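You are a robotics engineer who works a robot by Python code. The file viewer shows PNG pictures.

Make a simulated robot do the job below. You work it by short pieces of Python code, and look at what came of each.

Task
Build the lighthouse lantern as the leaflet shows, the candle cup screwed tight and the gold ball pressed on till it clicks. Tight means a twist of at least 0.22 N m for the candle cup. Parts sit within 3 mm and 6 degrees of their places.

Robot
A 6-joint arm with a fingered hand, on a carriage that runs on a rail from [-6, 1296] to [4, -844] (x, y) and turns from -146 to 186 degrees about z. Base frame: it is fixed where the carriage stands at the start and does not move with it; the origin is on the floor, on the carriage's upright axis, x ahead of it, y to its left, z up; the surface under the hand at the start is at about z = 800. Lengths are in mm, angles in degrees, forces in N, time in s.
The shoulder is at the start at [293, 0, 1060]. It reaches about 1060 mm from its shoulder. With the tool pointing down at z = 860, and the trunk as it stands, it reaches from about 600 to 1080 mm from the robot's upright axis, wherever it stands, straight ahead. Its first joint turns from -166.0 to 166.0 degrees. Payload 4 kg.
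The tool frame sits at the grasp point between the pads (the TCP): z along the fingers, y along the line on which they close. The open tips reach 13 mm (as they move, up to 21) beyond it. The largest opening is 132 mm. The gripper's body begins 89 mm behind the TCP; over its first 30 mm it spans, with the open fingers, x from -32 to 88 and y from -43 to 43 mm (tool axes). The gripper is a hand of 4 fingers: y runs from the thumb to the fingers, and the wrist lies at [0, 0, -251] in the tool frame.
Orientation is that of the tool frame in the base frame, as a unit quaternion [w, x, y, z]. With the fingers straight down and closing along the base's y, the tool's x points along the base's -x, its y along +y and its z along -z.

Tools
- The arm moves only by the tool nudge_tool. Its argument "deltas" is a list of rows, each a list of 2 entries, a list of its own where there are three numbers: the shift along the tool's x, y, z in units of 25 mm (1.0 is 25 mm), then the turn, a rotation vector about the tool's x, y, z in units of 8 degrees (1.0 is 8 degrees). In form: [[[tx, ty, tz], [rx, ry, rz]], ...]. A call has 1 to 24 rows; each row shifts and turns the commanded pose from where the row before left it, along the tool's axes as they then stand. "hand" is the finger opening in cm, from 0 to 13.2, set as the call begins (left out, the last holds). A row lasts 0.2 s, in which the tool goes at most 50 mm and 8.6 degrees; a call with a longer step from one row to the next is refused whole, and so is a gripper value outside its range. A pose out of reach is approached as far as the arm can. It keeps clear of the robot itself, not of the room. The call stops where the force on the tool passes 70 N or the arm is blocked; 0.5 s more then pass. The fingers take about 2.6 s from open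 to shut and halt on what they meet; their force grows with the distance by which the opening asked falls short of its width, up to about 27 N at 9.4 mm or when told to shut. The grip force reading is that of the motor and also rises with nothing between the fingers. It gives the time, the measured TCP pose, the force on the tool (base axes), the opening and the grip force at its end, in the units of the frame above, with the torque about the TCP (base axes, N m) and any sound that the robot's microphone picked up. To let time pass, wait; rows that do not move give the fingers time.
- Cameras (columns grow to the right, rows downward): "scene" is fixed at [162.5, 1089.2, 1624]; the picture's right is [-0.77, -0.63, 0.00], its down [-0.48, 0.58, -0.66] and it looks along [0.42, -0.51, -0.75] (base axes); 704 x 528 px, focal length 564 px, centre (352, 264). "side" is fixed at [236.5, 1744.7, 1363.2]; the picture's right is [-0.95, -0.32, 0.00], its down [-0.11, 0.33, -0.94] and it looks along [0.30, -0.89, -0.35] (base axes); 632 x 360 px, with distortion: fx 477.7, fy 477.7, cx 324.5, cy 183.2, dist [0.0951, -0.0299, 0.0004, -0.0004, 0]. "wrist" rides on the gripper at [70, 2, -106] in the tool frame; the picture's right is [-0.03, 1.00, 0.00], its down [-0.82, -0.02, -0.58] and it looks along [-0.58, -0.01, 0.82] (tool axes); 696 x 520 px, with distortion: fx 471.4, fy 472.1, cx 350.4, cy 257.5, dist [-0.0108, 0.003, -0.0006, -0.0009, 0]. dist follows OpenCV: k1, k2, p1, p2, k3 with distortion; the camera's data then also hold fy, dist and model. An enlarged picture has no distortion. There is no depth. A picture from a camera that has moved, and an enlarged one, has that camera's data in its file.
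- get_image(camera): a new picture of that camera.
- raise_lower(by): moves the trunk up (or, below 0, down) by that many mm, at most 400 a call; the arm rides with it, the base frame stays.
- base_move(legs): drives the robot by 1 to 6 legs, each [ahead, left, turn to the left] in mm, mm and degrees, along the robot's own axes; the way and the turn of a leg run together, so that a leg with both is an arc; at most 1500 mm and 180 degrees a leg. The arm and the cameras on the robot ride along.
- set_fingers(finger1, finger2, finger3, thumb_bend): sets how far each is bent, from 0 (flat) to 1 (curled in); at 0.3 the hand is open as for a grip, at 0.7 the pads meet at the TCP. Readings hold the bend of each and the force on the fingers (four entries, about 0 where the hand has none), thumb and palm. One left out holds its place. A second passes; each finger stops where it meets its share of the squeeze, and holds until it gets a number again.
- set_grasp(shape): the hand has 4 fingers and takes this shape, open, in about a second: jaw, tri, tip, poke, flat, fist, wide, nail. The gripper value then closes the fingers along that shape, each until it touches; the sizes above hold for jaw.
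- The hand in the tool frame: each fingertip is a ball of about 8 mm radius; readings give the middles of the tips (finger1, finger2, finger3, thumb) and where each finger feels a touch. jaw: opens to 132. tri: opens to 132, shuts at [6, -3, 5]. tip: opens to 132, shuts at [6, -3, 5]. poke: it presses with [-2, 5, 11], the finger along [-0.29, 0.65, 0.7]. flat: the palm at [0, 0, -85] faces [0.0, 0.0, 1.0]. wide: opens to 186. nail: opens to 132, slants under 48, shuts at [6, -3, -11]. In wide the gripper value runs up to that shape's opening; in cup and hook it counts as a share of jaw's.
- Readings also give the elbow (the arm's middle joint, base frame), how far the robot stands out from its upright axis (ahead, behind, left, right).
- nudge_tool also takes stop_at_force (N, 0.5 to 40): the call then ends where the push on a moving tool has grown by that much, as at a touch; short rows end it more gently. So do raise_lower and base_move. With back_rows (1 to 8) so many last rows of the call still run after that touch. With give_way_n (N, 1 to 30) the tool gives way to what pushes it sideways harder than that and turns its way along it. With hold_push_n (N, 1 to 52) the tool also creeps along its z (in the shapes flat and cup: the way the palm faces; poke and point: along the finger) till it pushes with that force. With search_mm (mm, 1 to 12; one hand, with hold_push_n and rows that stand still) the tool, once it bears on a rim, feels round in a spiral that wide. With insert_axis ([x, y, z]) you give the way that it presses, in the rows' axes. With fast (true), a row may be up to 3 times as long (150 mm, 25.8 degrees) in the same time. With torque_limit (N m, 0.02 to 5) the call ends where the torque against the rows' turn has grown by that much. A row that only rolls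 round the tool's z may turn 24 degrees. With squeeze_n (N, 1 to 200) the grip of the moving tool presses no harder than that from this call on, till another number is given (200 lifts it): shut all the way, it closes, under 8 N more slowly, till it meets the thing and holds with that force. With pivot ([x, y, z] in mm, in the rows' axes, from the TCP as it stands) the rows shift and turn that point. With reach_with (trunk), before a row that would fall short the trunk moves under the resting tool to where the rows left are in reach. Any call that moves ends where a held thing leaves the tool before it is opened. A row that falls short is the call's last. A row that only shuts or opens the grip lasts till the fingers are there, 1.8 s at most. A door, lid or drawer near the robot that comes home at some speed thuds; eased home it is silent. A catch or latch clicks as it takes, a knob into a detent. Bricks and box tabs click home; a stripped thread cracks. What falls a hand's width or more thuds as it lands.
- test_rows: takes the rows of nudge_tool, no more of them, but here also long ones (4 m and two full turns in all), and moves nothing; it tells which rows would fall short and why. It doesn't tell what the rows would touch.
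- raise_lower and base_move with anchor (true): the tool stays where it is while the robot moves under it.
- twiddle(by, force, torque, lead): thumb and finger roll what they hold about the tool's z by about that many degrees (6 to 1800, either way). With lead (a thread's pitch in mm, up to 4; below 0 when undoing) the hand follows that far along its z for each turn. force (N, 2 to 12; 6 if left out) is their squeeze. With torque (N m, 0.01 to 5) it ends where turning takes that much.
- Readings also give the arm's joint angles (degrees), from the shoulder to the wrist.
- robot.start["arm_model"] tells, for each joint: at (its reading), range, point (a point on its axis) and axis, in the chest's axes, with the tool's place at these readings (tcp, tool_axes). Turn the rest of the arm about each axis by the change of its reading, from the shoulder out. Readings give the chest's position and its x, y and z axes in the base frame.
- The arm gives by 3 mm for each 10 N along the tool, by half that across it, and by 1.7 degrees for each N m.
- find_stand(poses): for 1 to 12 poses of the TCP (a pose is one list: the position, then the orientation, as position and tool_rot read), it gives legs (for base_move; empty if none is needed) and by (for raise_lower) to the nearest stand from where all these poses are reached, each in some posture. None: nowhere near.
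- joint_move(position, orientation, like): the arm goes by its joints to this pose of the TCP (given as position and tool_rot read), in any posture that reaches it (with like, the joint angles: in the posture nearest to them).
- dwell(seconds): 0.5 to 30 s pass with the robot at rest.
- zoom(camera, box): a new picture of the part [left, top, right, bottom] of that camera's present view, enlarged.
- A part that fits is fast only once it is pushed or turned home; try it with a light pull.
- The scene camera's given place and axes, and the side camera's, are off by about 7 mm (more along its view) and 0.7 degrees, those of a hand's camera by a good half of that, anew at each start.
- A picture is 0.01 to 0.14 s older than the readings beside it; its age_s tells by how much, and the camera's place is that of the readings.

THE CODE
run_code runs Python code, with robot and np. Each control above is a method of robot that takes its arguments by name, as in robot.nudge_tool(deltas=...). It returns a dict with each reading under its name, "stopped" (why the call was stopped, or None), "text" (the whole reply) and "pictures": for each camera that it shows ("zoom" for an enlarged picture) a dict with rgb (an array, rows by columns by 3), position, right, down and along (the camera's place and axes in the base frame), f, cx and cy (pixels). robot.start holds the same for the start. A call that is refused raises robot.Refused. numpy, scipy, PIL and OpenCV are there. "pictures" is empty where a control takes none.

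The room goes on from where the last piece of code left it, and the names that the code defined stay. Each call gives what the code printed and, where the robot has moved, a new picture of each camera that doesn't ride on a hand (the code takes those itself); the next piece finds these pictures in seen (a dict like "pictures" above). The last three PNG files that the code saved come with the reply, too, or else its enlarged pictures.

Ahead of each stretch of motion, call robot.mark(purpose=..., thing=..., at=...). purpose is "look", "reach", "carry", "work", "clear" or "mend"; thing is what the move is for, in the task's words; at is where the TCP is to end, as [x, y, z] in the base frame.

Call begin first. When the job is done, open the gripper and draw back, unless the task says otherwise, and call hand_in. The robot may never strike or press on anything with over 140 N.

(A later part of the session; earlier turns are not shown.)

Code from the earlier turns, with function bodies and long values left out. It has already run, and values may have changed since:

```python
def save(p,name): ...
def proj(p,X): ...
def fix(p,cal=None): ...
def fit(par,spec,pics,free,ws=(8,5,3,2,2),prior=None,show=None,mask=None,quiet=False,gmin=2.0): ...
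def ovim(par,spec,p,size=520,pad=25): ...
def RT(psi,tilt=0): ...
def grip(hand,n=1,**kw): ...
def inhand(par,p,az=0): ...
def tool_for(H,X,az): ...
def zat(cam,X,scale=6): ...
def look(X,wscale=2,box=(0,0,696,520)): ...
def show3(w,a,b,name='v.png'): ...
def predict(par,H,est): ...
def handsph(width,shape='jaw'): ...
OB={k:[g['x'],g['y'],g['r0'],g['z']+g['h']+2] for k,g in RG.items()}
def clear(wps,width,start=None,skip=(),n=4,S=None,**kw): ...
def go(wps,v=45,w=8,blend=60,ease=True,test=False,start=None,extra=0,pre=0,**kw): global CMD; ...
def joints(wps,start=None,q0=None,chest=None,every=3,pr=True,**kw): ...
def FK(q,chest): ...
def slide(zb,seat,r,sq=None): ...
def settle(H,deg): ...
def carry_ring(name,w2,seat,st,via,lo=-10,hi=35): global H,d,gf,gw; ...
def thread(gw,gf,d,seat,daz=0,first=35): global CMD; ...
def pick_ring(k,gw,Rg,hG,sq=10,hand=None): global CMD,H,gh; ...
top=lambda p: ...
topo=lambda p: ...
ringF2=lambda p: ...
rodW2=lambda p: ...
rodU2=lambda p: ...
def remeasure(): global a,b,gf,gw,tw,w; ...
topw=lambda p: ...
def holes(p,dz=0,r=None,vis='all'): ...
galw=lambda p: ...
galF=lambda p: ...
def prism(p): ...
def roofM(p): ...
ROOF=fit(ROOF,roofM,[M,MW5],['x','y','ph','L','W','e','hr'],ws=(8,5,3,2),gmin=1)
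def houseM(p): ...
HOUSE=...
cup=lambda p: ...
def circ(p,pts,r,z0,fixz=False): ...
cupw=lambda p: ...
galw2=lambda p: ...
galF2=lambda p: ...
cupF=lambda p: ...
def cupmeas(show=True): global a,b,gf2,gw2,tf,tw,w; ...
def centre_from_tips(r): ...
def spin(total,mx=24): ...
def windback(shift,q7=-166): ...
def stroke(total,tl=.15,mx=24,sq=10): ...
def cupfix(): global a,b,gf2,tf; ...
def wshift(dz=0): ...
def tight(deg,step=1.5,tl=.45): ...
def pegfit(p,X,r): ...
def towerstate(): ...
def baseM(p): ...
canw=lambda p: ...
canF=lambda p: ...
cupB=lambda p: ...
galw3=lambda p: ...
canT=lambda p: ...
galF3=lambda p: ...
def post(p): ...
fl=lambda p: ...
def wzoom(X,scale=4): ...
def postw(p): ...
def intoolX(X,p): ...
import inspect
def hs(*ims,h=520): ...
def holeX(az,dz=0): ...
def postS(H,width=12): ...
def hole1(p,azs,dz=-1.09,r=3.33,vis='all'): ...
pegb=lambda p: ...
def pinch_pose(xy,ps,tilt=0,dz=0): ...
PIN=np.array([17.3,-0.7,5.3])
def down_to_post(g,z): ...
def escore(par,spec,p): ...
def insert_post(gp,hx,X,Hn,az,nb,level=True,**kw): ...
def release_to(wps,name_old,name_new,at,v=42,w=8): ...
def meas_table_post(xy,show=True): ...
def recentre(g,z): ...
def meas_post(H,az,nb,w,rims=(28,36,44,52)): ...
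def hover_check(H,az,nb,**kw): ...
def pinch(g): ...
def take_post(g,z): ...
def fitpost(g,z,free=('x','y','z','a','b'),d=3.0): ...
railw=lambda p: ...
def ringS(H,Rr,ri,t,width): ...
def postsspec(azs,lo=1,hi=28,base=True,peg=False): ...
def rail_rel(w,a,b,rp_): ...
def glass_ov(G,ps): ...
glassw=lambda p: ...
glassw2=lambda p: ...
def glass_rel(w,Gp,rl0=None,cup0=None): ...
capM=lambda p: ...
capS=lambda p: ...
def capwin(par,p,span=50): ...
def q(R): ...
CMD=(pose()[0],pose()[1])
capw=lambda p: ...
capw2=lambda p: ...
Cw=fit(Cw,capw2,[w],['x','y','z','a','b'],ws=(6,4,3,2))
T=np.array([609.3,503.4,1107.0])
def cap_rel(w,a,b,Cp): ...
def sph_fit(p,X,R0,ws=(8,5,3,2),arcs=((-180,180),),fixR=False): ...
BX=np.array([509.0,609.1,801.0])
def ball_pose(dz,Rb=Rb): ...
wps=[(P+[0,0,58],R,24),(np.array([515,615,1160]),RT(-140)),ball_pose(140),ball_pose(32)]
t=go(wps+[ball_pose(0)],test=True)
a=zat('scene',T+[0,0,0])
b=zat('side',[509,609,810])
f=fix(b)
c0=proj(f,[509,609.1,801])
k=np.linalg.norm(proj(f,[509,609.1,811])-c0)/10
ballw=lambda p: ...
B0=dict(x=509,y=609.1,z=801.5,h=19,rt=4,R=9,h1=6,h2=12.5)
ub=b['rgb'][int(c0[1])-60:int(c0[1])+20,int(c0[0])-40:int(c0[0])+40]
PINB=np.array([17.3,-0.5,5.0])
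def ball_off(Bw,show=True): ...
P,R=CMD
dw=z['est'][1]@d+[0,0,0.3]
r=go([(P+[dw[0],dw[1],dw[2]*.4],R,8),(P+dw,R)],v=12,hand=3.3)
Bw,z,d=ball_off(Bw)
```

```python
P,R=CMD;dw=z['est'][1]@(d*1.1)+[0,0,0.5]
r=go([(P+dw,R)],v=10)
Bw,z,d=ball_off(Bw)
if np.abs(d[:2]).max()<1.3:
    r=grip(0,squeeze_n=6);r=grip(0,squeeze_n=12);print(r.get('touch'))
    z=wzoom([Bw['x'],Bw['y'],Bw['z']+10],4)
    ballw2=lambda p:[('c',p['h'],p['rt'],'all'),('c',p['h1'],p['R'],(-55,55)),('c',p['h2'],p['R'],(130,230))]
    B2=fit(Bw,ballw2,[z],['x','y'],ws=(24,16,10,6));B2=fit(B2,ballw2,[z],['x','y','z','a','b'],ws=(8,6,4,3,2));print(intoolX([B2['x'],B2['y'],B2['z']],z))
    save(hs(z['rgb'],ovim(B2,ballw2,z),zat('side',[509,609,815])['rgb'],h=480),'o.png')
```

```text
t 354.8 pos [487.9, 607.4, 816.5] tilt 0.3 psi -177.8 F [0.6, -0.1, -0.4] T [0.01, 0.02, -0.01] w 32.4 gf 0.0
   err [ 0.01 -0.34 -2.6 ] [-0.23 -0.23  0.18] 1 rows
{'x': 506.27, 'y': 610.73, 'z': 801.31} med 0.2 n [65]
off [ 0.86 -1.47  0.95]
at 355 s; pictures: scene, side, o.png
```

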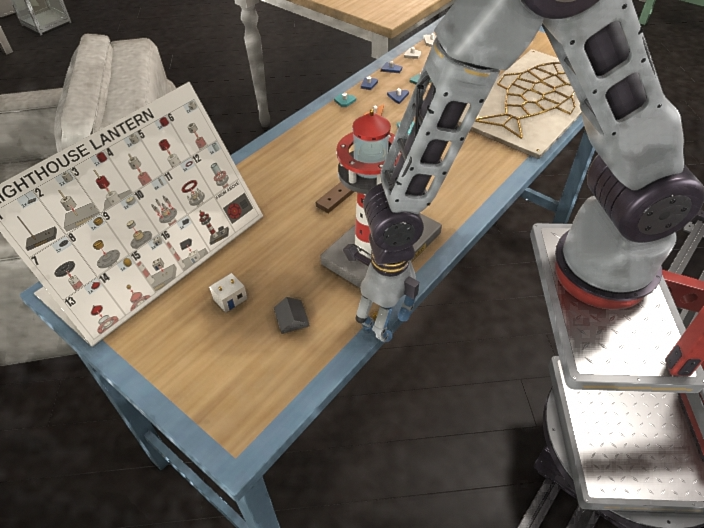

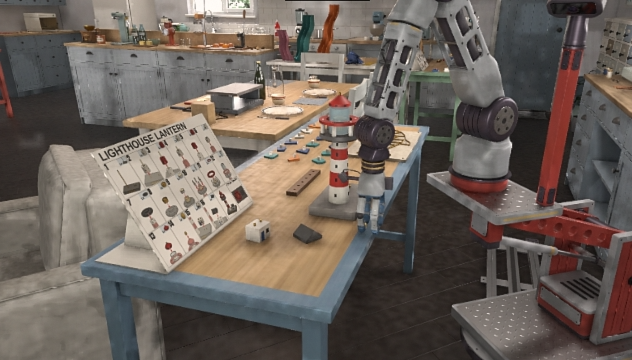

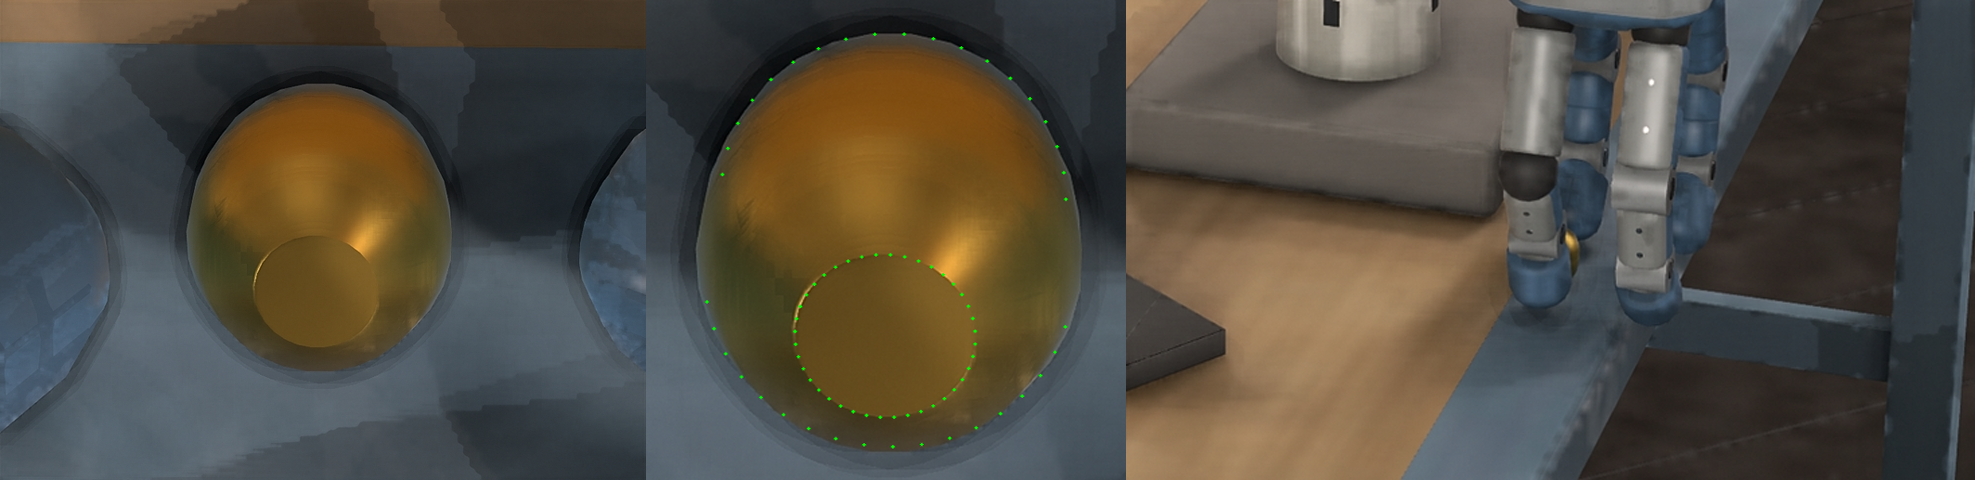

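```python
r=grip(0,squeeze_n=5);r=grip(0,squeeze_n=12);print(r.get('touch'))
z=wzoom([Bw['x'],Bw['y'],Bw['z']+10],4)
ballw2=lambda p:[('c',p['h'],p['rt'],'all'),('c',p['h1'],p['R'],(-55,55)),('c',p['h2'],p['R'],(130,230))]
B2=fit(Bw,ballw2,[z],['x','y'],ws=(24,16,10,6));B2=fit(B2,ballw2,[z],['x','y','z','a','b'],ws=(8,6,4,3,2));print(intoolX([B2['x'],B2['y'],B2['z']],z))
save(hs(z['rgb'],ovim(B2,ballw2,z),zat('side',[509,609,815])['rgb'],h=480),'o.png')
```

```text
t 356.1 pos [488.0, 607.4, 816.5] tilt 0.3 psi -177.8 F [0.1, 0.2, 0.1] T [0.01, 0.0, 0.01] w 12.7 gf 0.2
    ['mean force: [0.03, 0.14, 0.34]']
    [0.3, 0.0, 0.0, 0.0, 0.2, 0.1] [[18.1, 18.4, 4.8], [-18.4, 8.6, 5.2], [-18.2, -11.9, 5.2], [18.2, -14.7, 5.5]]
t 356.8 pos [487.9, 607.4, 816.4] tilt 0.3 psi -177.8 F [0.6, -0.1, -0.6] T [-0.03, 0.03, 0.01] w 9.7 gf 4.4
    ['mean force: [0.29, 0.02, 0.11]']
    [1.3, 0.0, 0.0, 0.1, 1.1, 0.0] [[18.7, 17.5, 4.5], [-18.2, 6.0, 5.0], [-18.2, -6.7, 5.9], [18.2, -14.7, 5.5]]
[[18.5, 10.5, 4.6], None, None, [17.5, -7.7, 5.0]]
{'x': 506.36, 'y': 608.05} med 0.57 n [65]
{'x': 506.45, 'y': 607.71, 'z': 801.4, 'a': -1.13, 'b': -0.15} med 0.24 n [61]
[18.15  1.   16.31]
at 357 s; pictures: scene, side, o.png
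```

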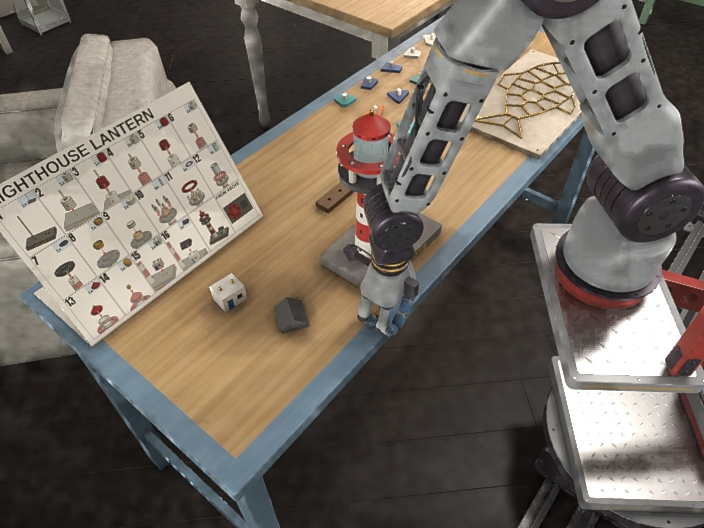

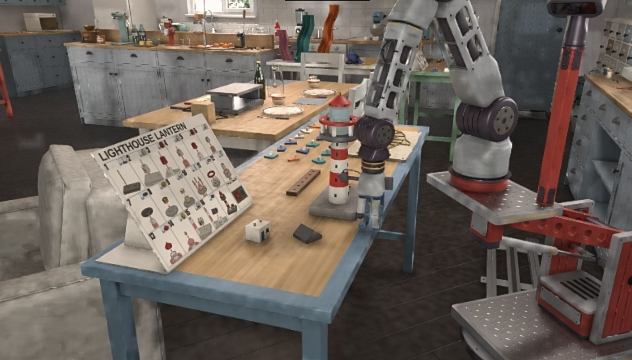

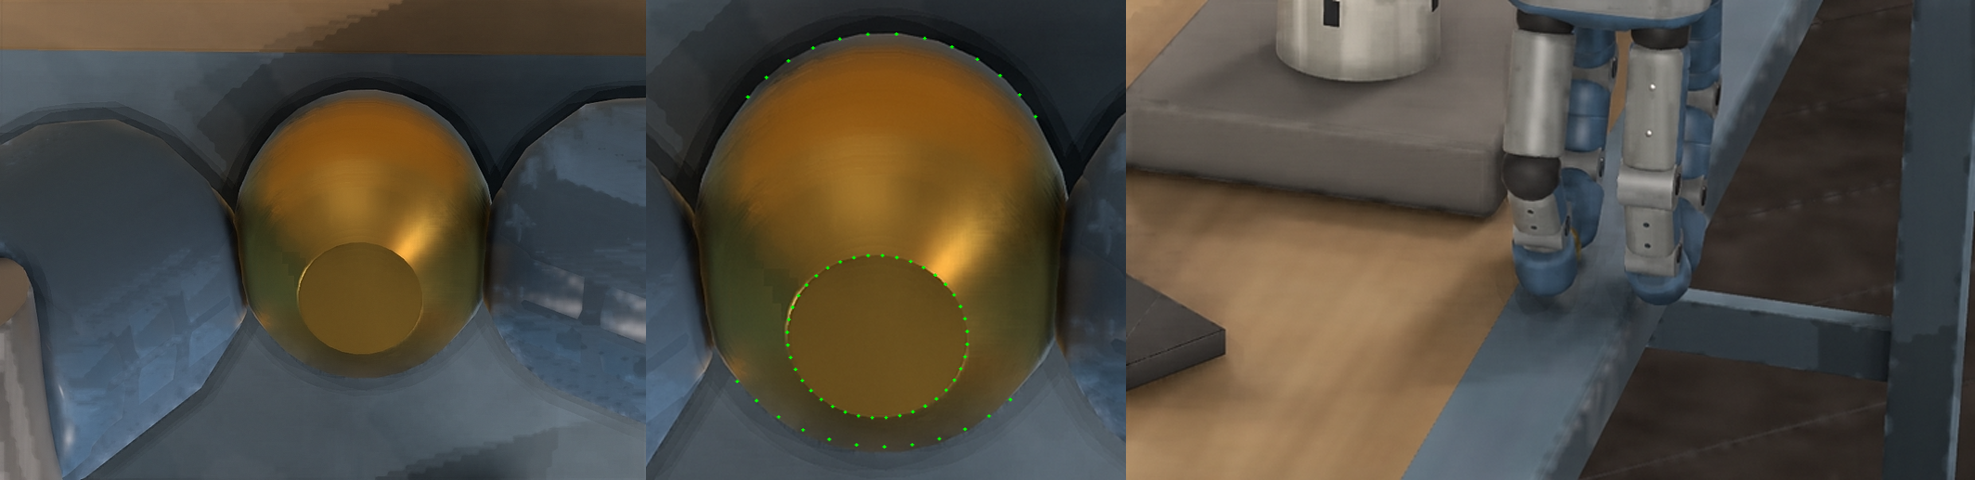

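```python
r=grip(0,n=2,squeeze_n=12);print(r.get('touch'))
def ball_in_hand(B,z=None):
    z=z or wzoom([B['x'],B['y'],B['z']+10],4)
    B=fit(B,ballw2,[z],['x','y'],ws=(16,10,6),quiet=True);B=fit(B,ballw2,[z],['x','y','z','a','b'],ws=(8,6,4,3,2));print(intoolX([B['x'],B['y'],B['z']],z));return B,z
B2,z=ball_in_hand(B2)
save(hs(z['rgb'],ovim(B2,ballw2,z),h=600),'o.png')
H=inhand(B2,z);OB.pop('ball',None);TP=np.array([609.5,502.8,1107+36.8])
bS=np.vstack([handsph(12),np.r_[H[0]+H[1]@[0,0,9.5],9.6]])
for dz in (88,):
    wps=[(CMD[0]+[0,0,80],CMD[1]),tool_for(H,[520,595,1190],dz*.6),tool_for(H,TP+[0,0,42],dz)+(26,),tool_for(H,TP+[0,0,5],dz)]
    clear(wps,12,S=bS,n=5);joints(wps);print(go(wps,test=True))
```

```text
t 357.4 pos [487.9, 607.4, 816.5] tilt 0.3 psi -177.8 F [-0.2, -0.1, 0.5] T [0.01, -0.05, 0.03] w 8.1 gf 12.4
    ['mean force: [0.13, -0.18, -0.07]']
    [9.3, 0.1, 0.0, 0.0, 9.2, 0.0] [[17.9, 15.6, 5.0], [-17.4, 4.7, 5.2], [-18.5, -6.1, 5.1], [18.8, -13.6, 4.5]]
[[18.2, 9.8, 4.2], None, None, [18.5, -8.4, 5.4]]
{'x': 506.47, 'y': 607.45, 'z': 801.99, 'a': -4.2, 'b': 0.17} med 0.28 n [62]
[18.16  1.27 15.79]
  clear capP (4.7, [609.0, 484.0, 1164.0], [18.0, 1.0, 6.0])
  clear table (8.2, [488.0, 608.0, 825.0], [18.0, 1.0, 6.0])
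  clear capC (20.7, [609.0, 484.0, 1164.0], [18.0, 1.0, 6.0])
  clear base3 (31.0, [488.0, 608.0, 825.0], [18.0, 24.0, -17.0])
  clear capT (32.7, [609.0, 484.0, 1164.0], [18.0, 1.0, 6.0])
 min [-12.  -4.   0. 100.   0.  21.  22.   0.] max [ 14.  25.   0. 134.   4.  82. 137.   0.] step [2. 3. 0. 3. 0. 3. 6.] end [ 14.   2.   0. 104.   2.  77.  22.]
16 rows: every row is in reach
at 357 s; pictures: scene, side, o.png
```

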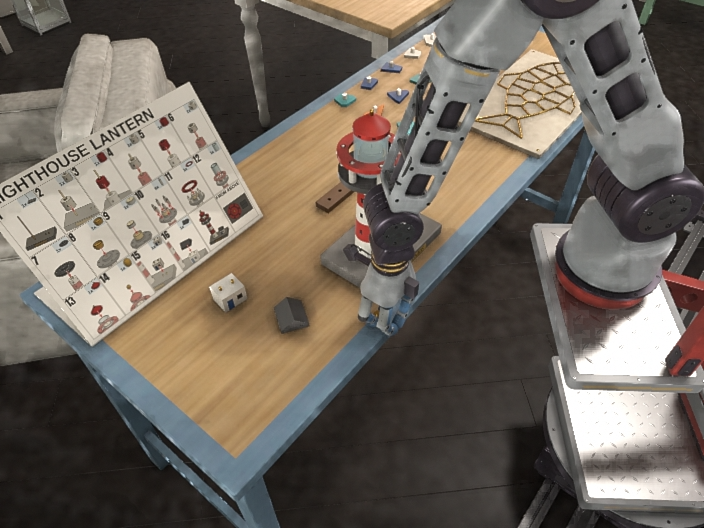

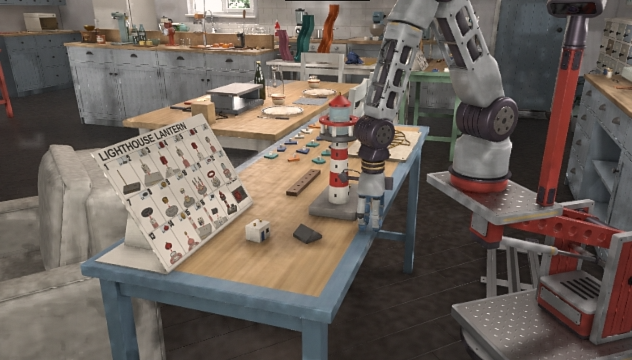

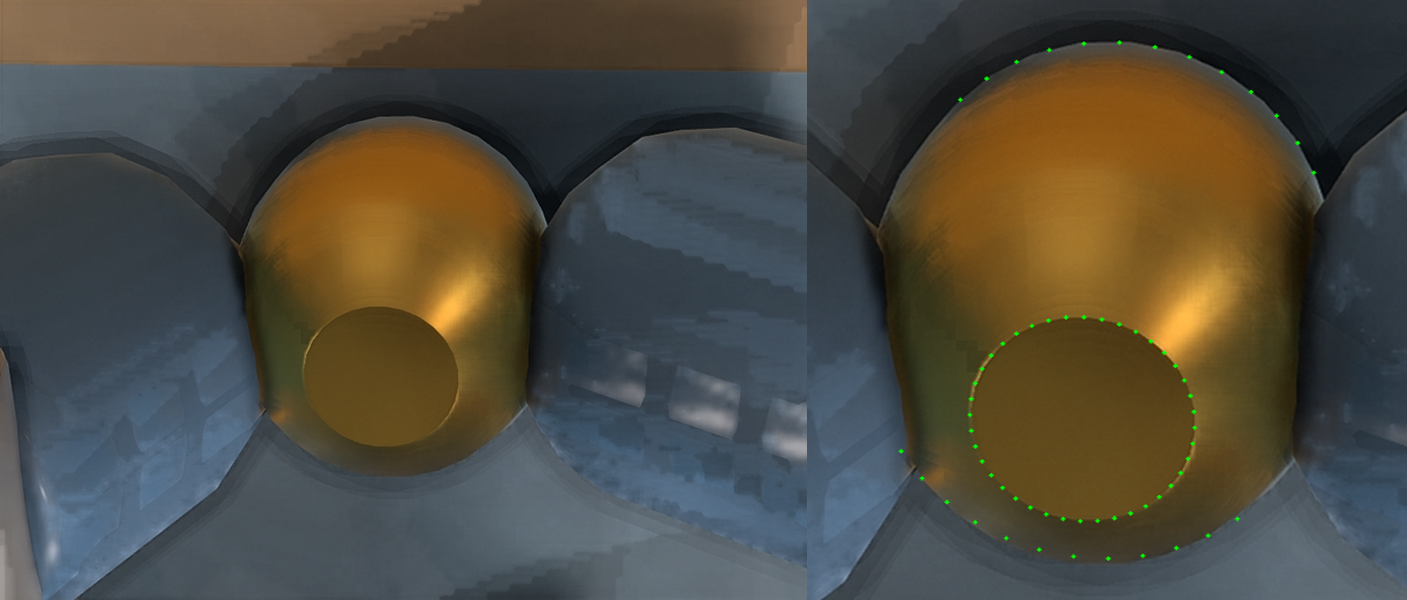

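```python
dz=98
wps=[(CMD[0]+[0,0,80],CMD[1]),tool_for(H,[520,595,1190],dz*.65),tool_for(H,TP+[0,0,42],dz)+(26,),tool_for(H,TP+[0,0,5],dz)]
clear(wps,12,S=bS,n=3)
robot.mark(purpose='carry',thing='gold ball',at=tool_for(H,TP+[0,0,-4],dz)[0].round().tolist())
r=go(wps,v=38);print(r['finger forces'])
w,a,b=look(TP);show3(w,a,b)
capw3=lambda p:[('c',0,p['R'],(-50,50)),('c',p['t'],p['R'],(-75,75))]
def ball_rel(w,a,b,Hb):
    Bp=predict(B2,Hb,w['est']);z=wzoom([Bp['x'],Bp['y'],Bp['z']+10],4);Bp,z=ball_in_hand(predict(B2,Hb,z['est']),z);Hn=inhand(Bp,z);Bp=predict(Bp,Hn,w['est'])
    Cq=fit(dict(Cw,x=609.5,y=502.8,z=1107,a=0,b=0),capw3,[w],['x','y'],ws=(24,16,10),quiet=True);Cq=fit(Cq,capw3,[w],['x','y','z'],ws=(6,4,3,2))
    d=np.array([Cq['x']-Bp['x'],Cq['y']-Bp['y'],Cq['z']+36.8-Bp['z']]);print('WRIST pintop-ballbottom',d,'tilt',round(Bp['a'],1),round(Bp['b'],1))
    cr=lambda p,X,k:p['rgb'][int(proj(fix(p),X)[1])-k:int(proj(fix(p),X)[1])+k,int(proj(fix(p),X)[0])-k:int(proj(fix(p),X)[0])+k]
    save(np.vstack([hs(ovim(Bp,ballw2,w),ovim(Cq,capw3,w),h=700),hs(cr(a,TP+[0,0,3],100),cr(b,TP+[0,0,3],55),h=700)]),'o.png');return Bp,Cq,Hn,d
Bp,Cq,Hn,d=ball_rel(w,a,b,H)
```

```text
clear capP (4.7, [613.0, 485.0, 1164.0], [18.0, 1.0, 6.0])
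  clear table (8.2, [488.0, 608.0, 825.0], [18.0, 1.0, 6.0])
  clear capC (20.7, [613.0, 485.0, 1164.0], [18.0, 1.0, 6.0])
t 361.2 pos [612.5, 485.7, 1164.5] tilt 4.1 psi -79.9 F [0.0, -0.5, -1.0] T [0.0, -0.04, 0.0] w 8.2 gf 12.2
   err [-0.08  0.97  0.06] [ 0.06  0.02 -0.15] 17 rows
[9.8, 0.0, 0.1, 0.1, 9.2, 0.1]
{'x': 610.32, 'y': 503.44, 'z': 1148.13, 'a': 0.07, 'b': -0.86} med 0.19 n [60]
[18.18  1.5  16.53]
{'x': 609.29, 'y': 501.87, 'z': 1106.52} med 0.07 n [27]
WRIST pintop-ballbottom [-1.03 -1.57 -4.81] tilt 0.1 -0.9
at 361 s; pictures: scene, side, v.png, o.png
```

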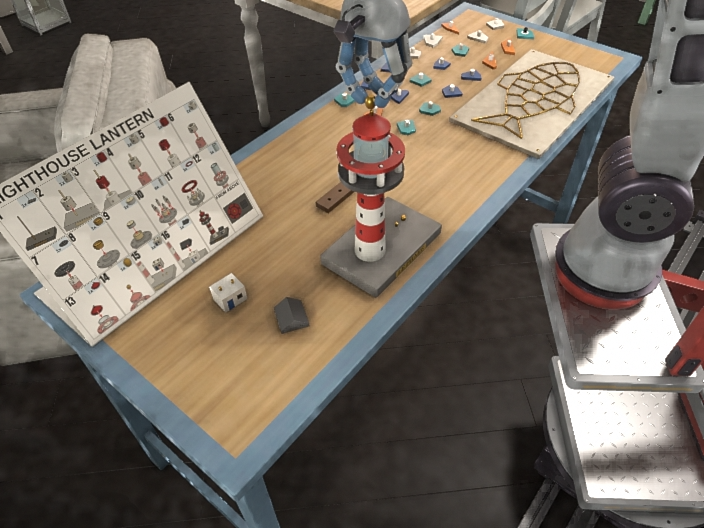

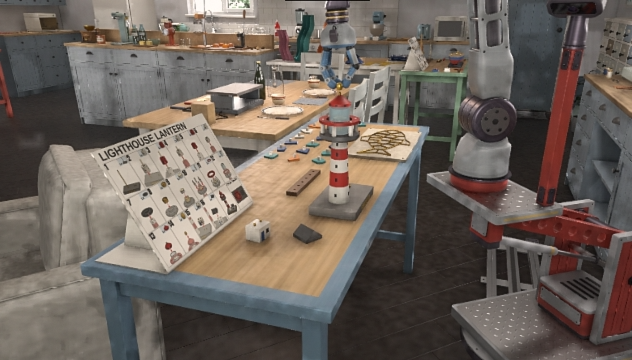

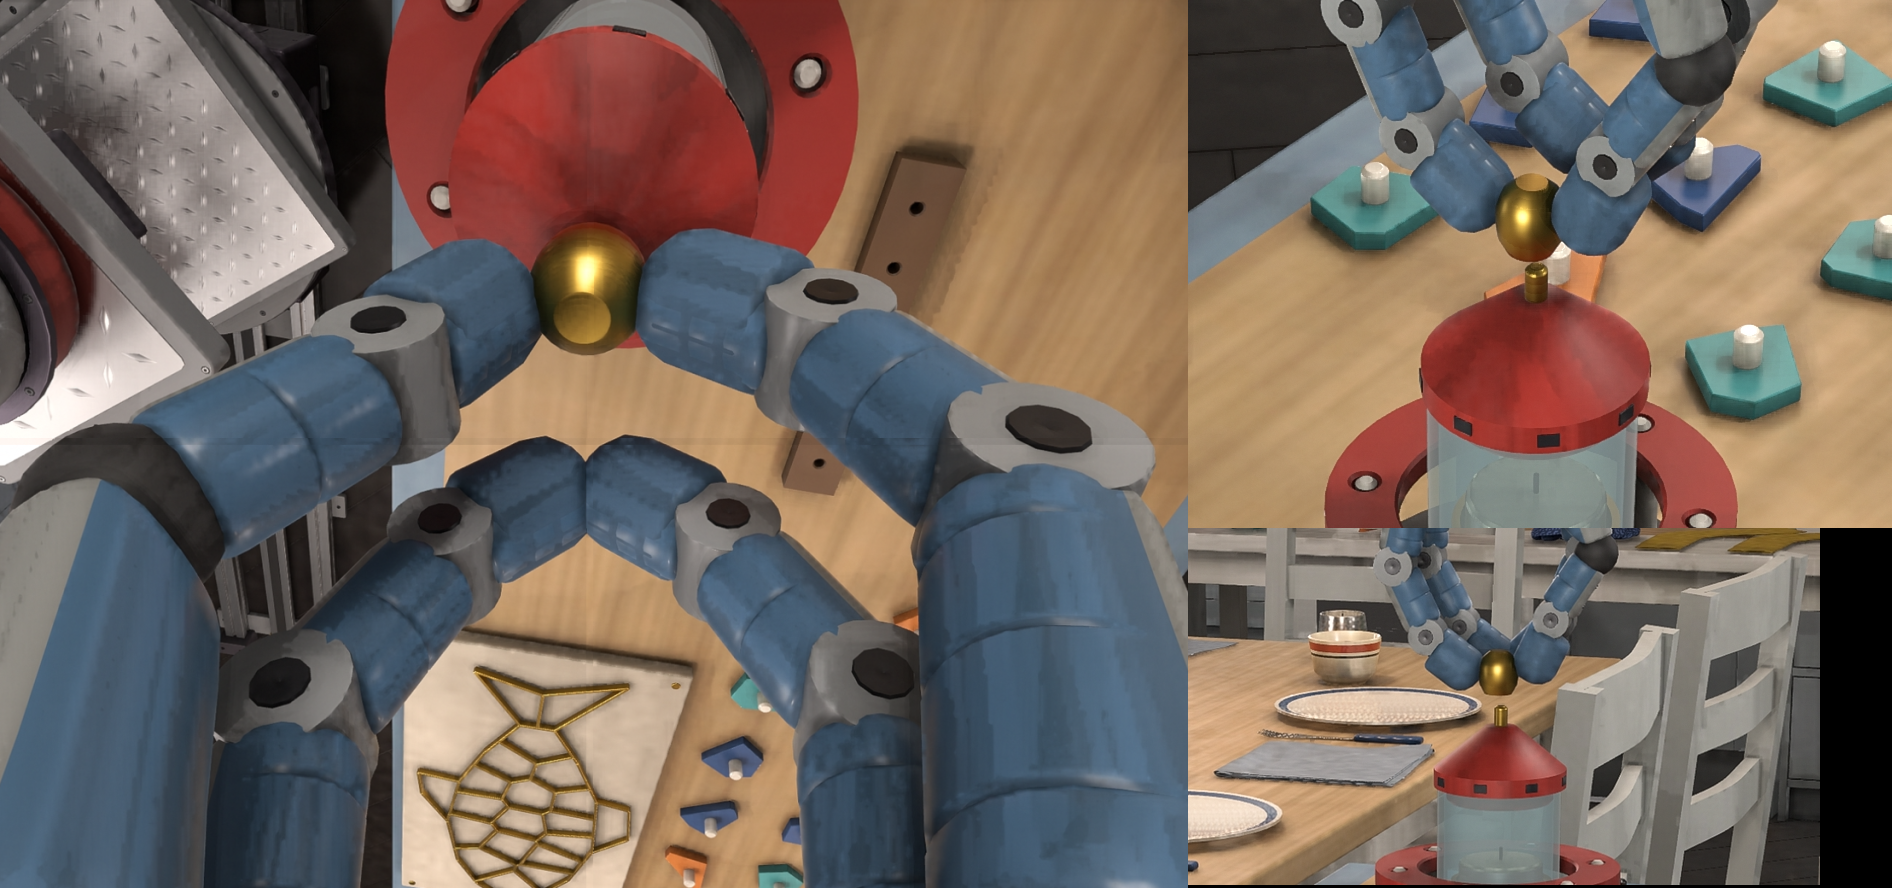

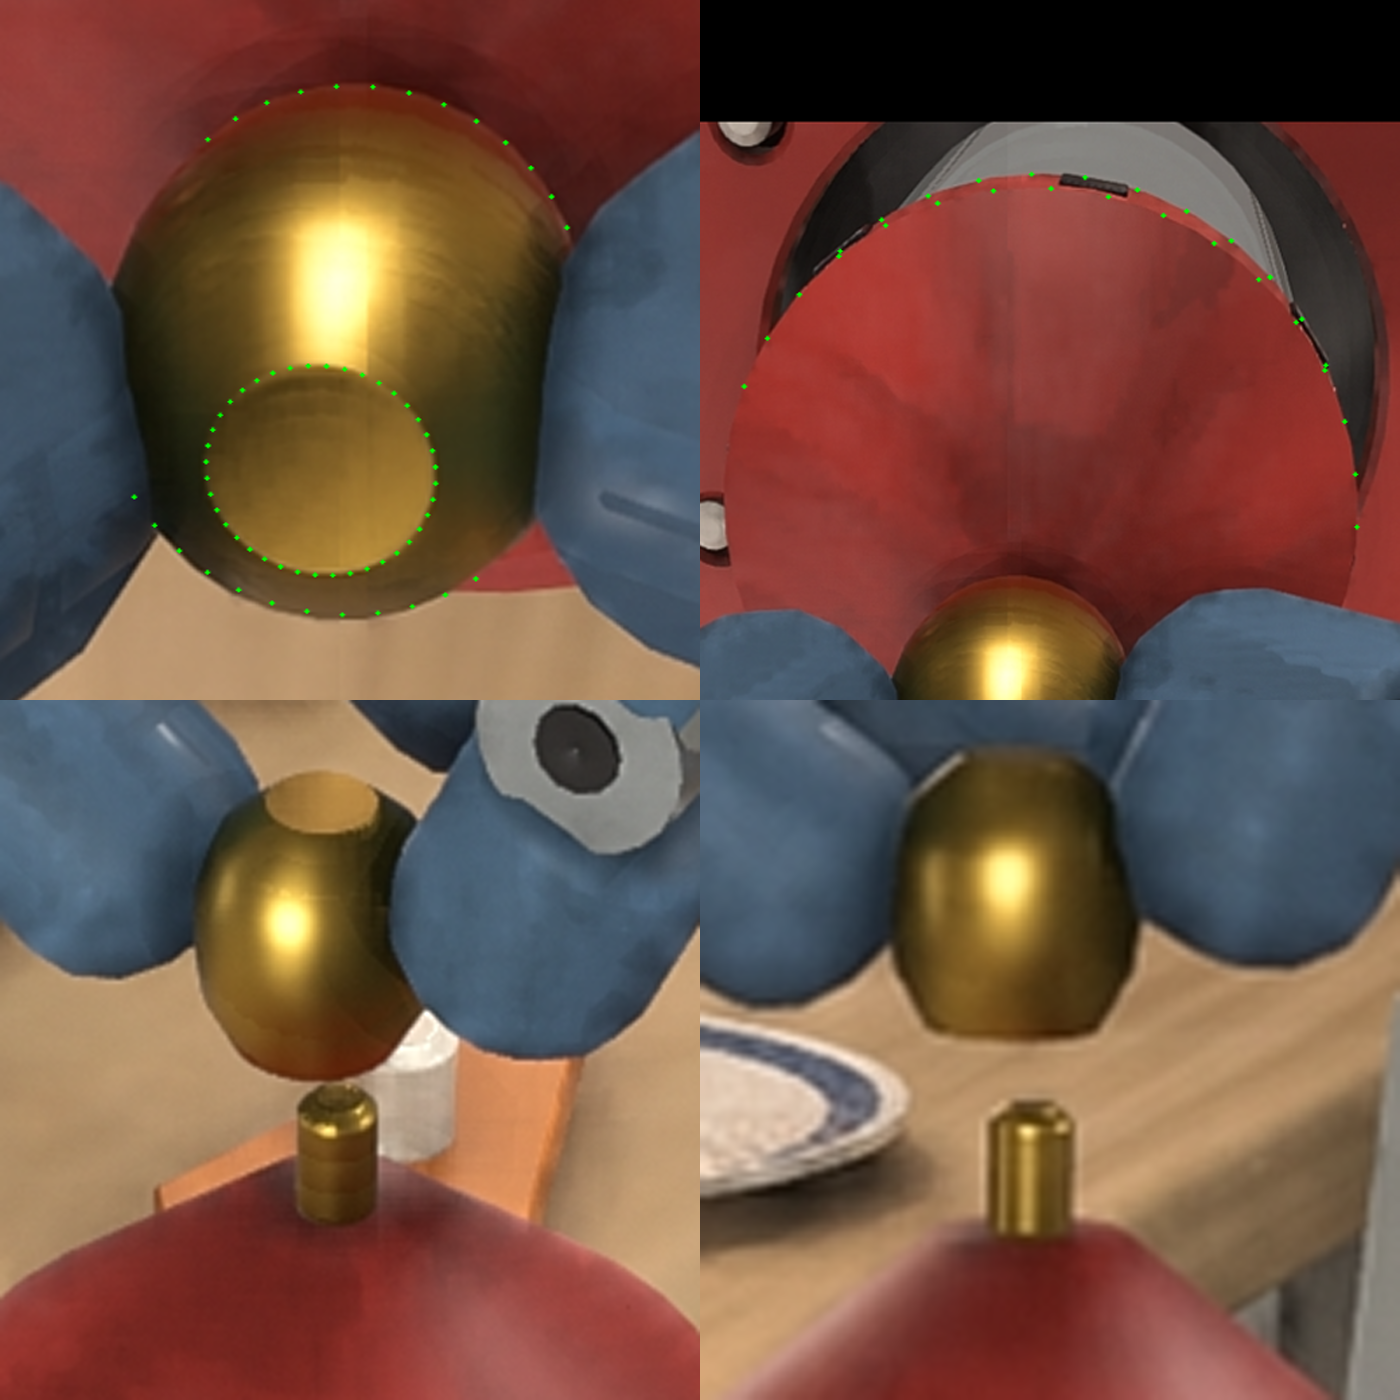

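```python
P,R=CMD;dd=np.array([-0.95,-1.45,0])
r=go([(P+dd+[0,0,-2],R,1),(P+dd+[0,0,-15.5],R)],v=2.6,ease=False,stop_at_force=3);print(r['finger forces'],r['text'][-300:])
w,a,b=look(TP);Bp,Cq,Hn,d=ball_rel(w,a,b,Hn)
```

```text
t 363.3 pos [611.7, 485.3, 1148.9] tilt 3.9 psi -80.1 F [-0.3, 0.4, -0.2] T [-0.02, 0.0, 0.03] w 8.2 gf 11.6
    ['heard: snap', "stopped in row 7: the force on the tool changed by as much as was asked; the commanded pose now lies on the row's line, as far along as the tool got"]
[10.0, 0.0, 0.1, 0.0, 9.4, 0.0]  831.0, 1189.0, 1047.0]
chest position: [232.7, 313.1, 1059.9]
chest axes: [[0.7972, 0.6037, 0.0], [-0.6037, 0.7972, 0.0], [0.0, 0.0, 1.0]]
heard: snap
stopped in row 7: the force on the tool changed by as much as was asked; the commanded pose now lies on the row's line, as far along as the tool got
{'x': 608.83, 'y': 503.22, 'z': 1132.47, 'a': 0.27, 'b': -0.18} med 0.15 n [59]
[18.13  1.49 16.69]
{'x': 608.82, 'y': 503.3, 'z': 1105.41} med 0.14 n [27]
WRIST pintop-ballbottom [-0.01  0.08  9.74] tilt 0.3 -0.2
at 363 s; pictures: scene, side, o.png
```

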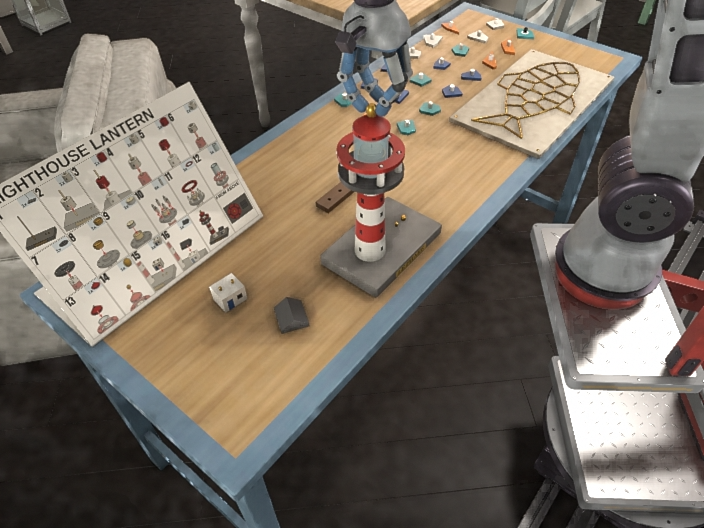

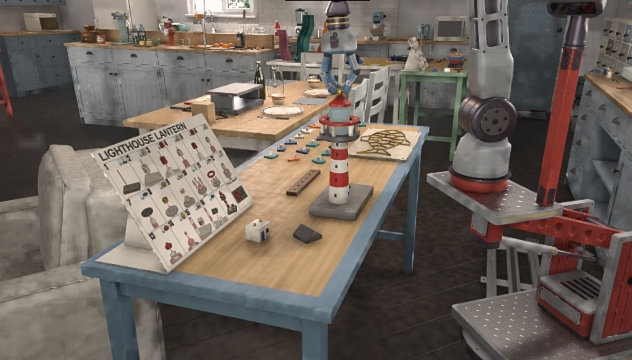

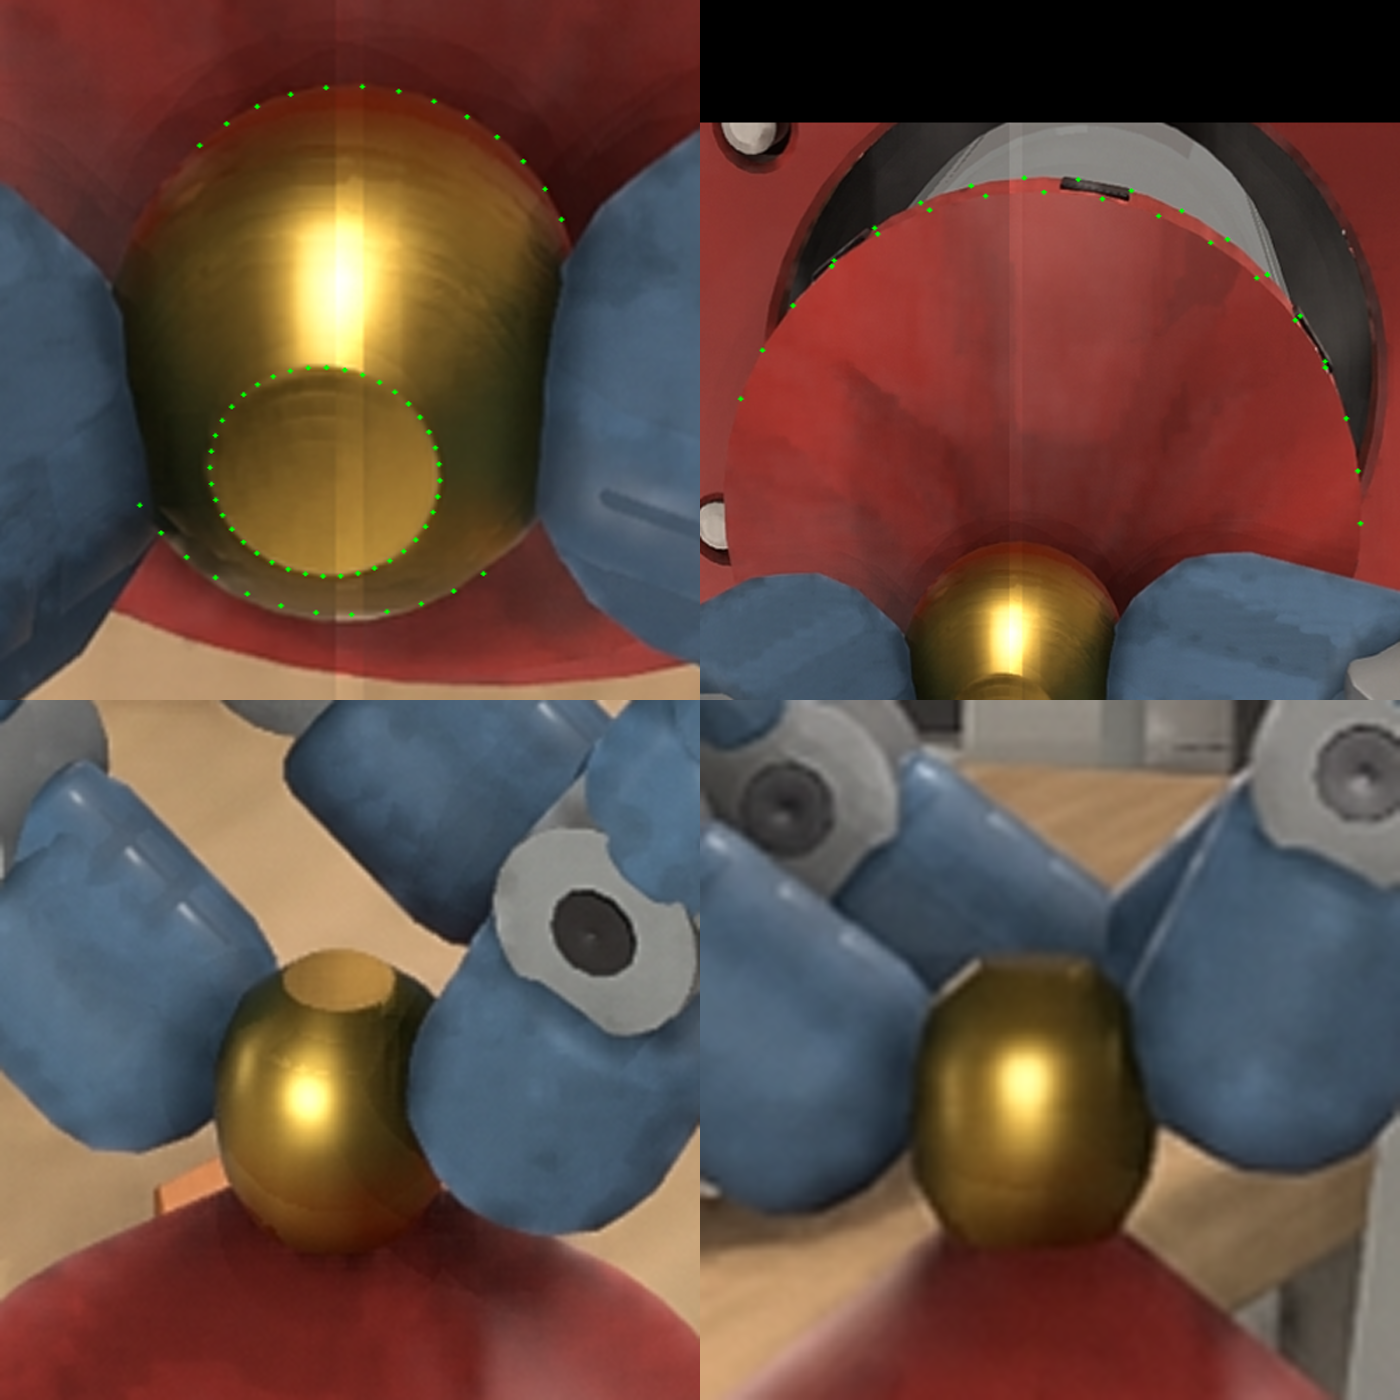

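```python
b0=zat('side',TP+[0,0,-20]);P,R=CMD
robot.mark(purpose='work',thing='gold ball',at=(P+[0,0,3]).round().tolist())
r=go([(P+[0,0,3.2],R)],v=1.6,ease=False,stop_at_force=4);print(r['finger forces'])
b1=zat('side',TP+[0,0,-20]);save(hs(b0['rgb'][90:290,200:430],b1['rgb'][90:290,200:430],h=760),'o.png')
```

```text
t 364.3 pos [611.2, 484.4, 1153.2] tilt 3.9 psi -80.1 F [-0.2, -0.9, -0.9] T [-0.04, 0.02, 0.01] w 8.2 gf 11.8
   err [-0.5 -0.9  1.1] [ 0.07 -0.14 -0.31] 3 rows
[9.7, 0.0, 0.1, 0.0, 8.9, 0.0]
at 364 s; pictures: scene, side, o.png
```

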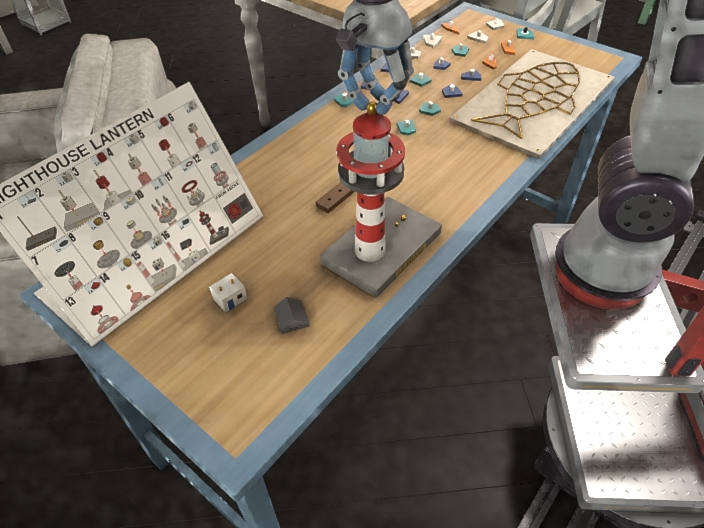

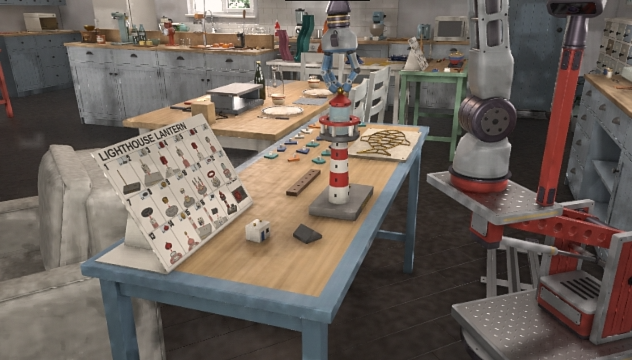

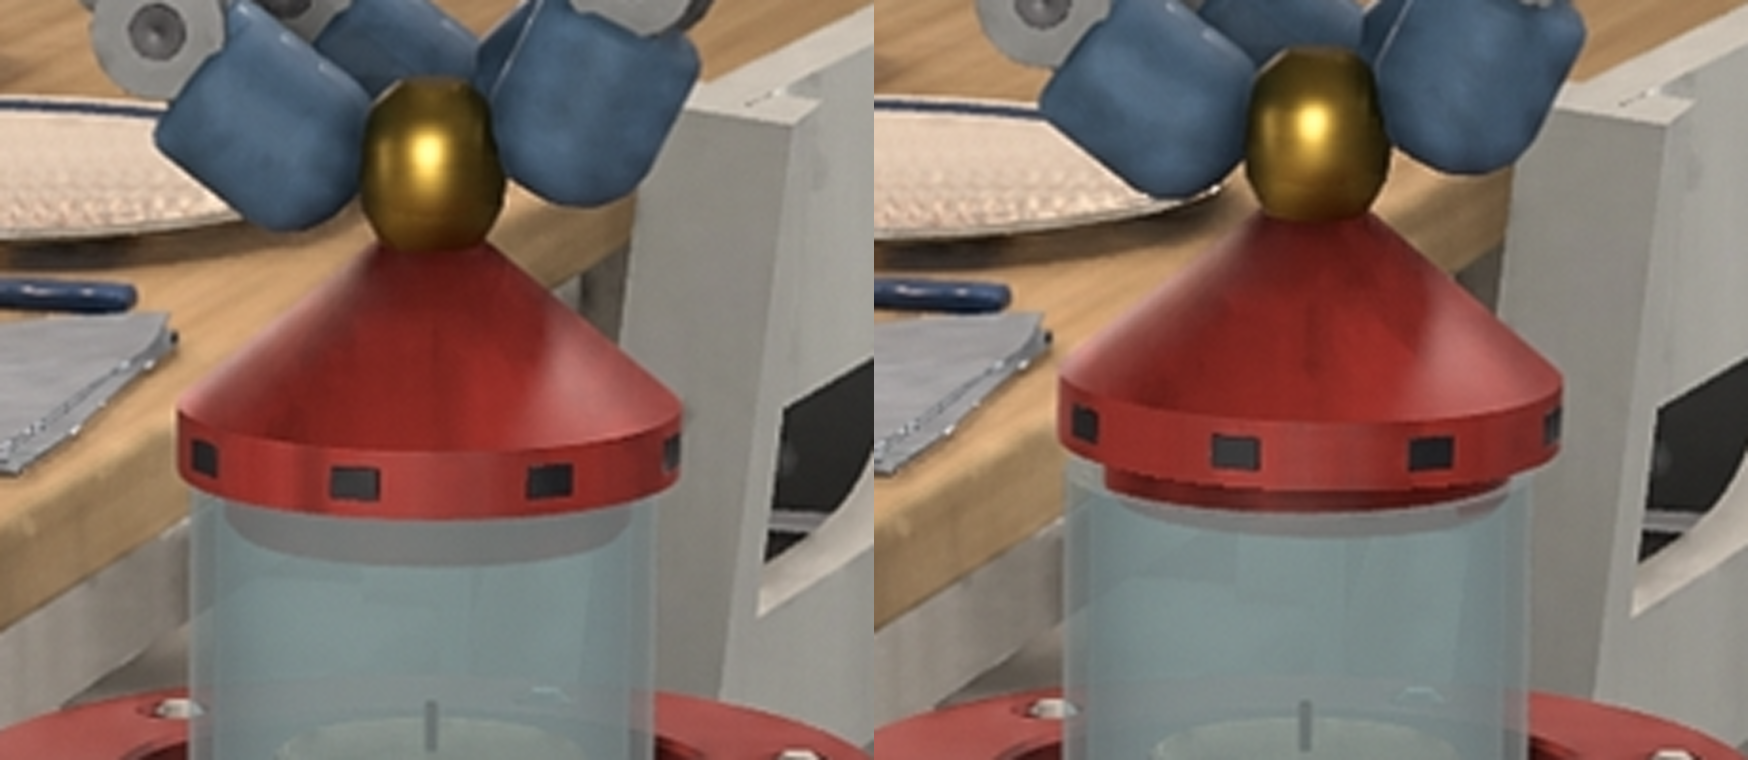

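```python
P,R=CMD
r=go([(P+[0.3,0,-5.5],R)],v=1.9,ease=False,stop_at_force=2.5);print(r['finger forces'])
b1=zat('side',TP+[0,0,-20])
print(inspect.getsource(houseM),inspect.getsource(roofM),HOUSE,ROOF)
a=zat('scene',[751,744,820]);b=zat('side',[751,744,820]);a2=zat('scene',[610,404,835]);b2=zat('side',[610,404,835])
save(np.vstack([hs(b1['rgb'][60:320,200:430],a['rgb'][150:380,230:480],b['rgb'][100:260,220:410],h=560)[:,:1700],hs(a2['rgb'],b2['rgb'],h=560)[:,:1700]]),'o.png')
```

```text
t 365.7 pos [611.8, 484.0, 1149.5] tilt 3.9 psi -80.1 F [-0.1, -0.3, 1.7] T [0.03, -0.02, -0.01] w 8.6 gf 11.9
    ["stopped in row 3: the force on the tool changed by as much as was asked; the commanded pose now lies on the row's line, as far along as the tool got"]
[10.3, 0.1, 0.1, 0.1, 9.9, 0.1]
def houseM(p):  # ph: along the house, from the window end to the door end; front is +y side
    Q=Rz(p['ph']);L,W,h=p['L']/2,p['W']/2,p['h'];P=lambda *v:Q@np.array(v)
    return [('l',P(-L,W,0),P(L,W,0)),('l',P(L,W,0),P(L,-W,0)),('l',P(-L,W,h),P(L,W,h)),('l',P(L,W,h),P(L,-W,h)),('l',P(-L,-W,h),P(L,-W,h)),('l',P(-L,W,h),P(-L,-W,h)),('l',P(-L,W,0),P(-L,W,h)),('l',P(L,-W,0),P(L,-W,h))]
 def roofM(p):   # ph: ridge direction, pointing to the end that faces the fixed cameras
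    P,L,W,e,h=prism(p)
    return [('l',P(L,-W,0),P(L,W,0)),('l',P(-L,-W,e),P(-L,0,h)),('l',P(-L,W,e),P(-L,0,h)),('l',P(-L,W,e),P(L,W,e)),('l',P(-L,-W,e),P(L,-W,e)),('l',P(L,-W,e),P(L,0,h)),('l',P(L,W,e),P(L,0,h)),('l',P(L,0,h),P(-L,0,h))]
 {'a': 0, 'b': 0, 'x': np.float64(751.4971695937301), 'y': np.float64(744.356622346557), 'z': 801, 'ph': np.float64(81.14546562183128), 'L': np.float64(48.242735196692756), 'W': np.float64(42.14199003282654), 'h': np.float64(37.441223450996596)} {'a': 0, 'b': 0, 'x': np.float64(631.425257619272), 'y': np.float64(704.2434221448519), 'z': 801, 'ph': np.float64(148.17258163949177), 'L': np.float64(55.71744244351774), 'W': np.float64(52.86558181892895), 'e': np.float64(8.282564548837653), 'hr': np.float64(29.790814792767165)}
at 366 s; pictures: scene, side, o.png
```

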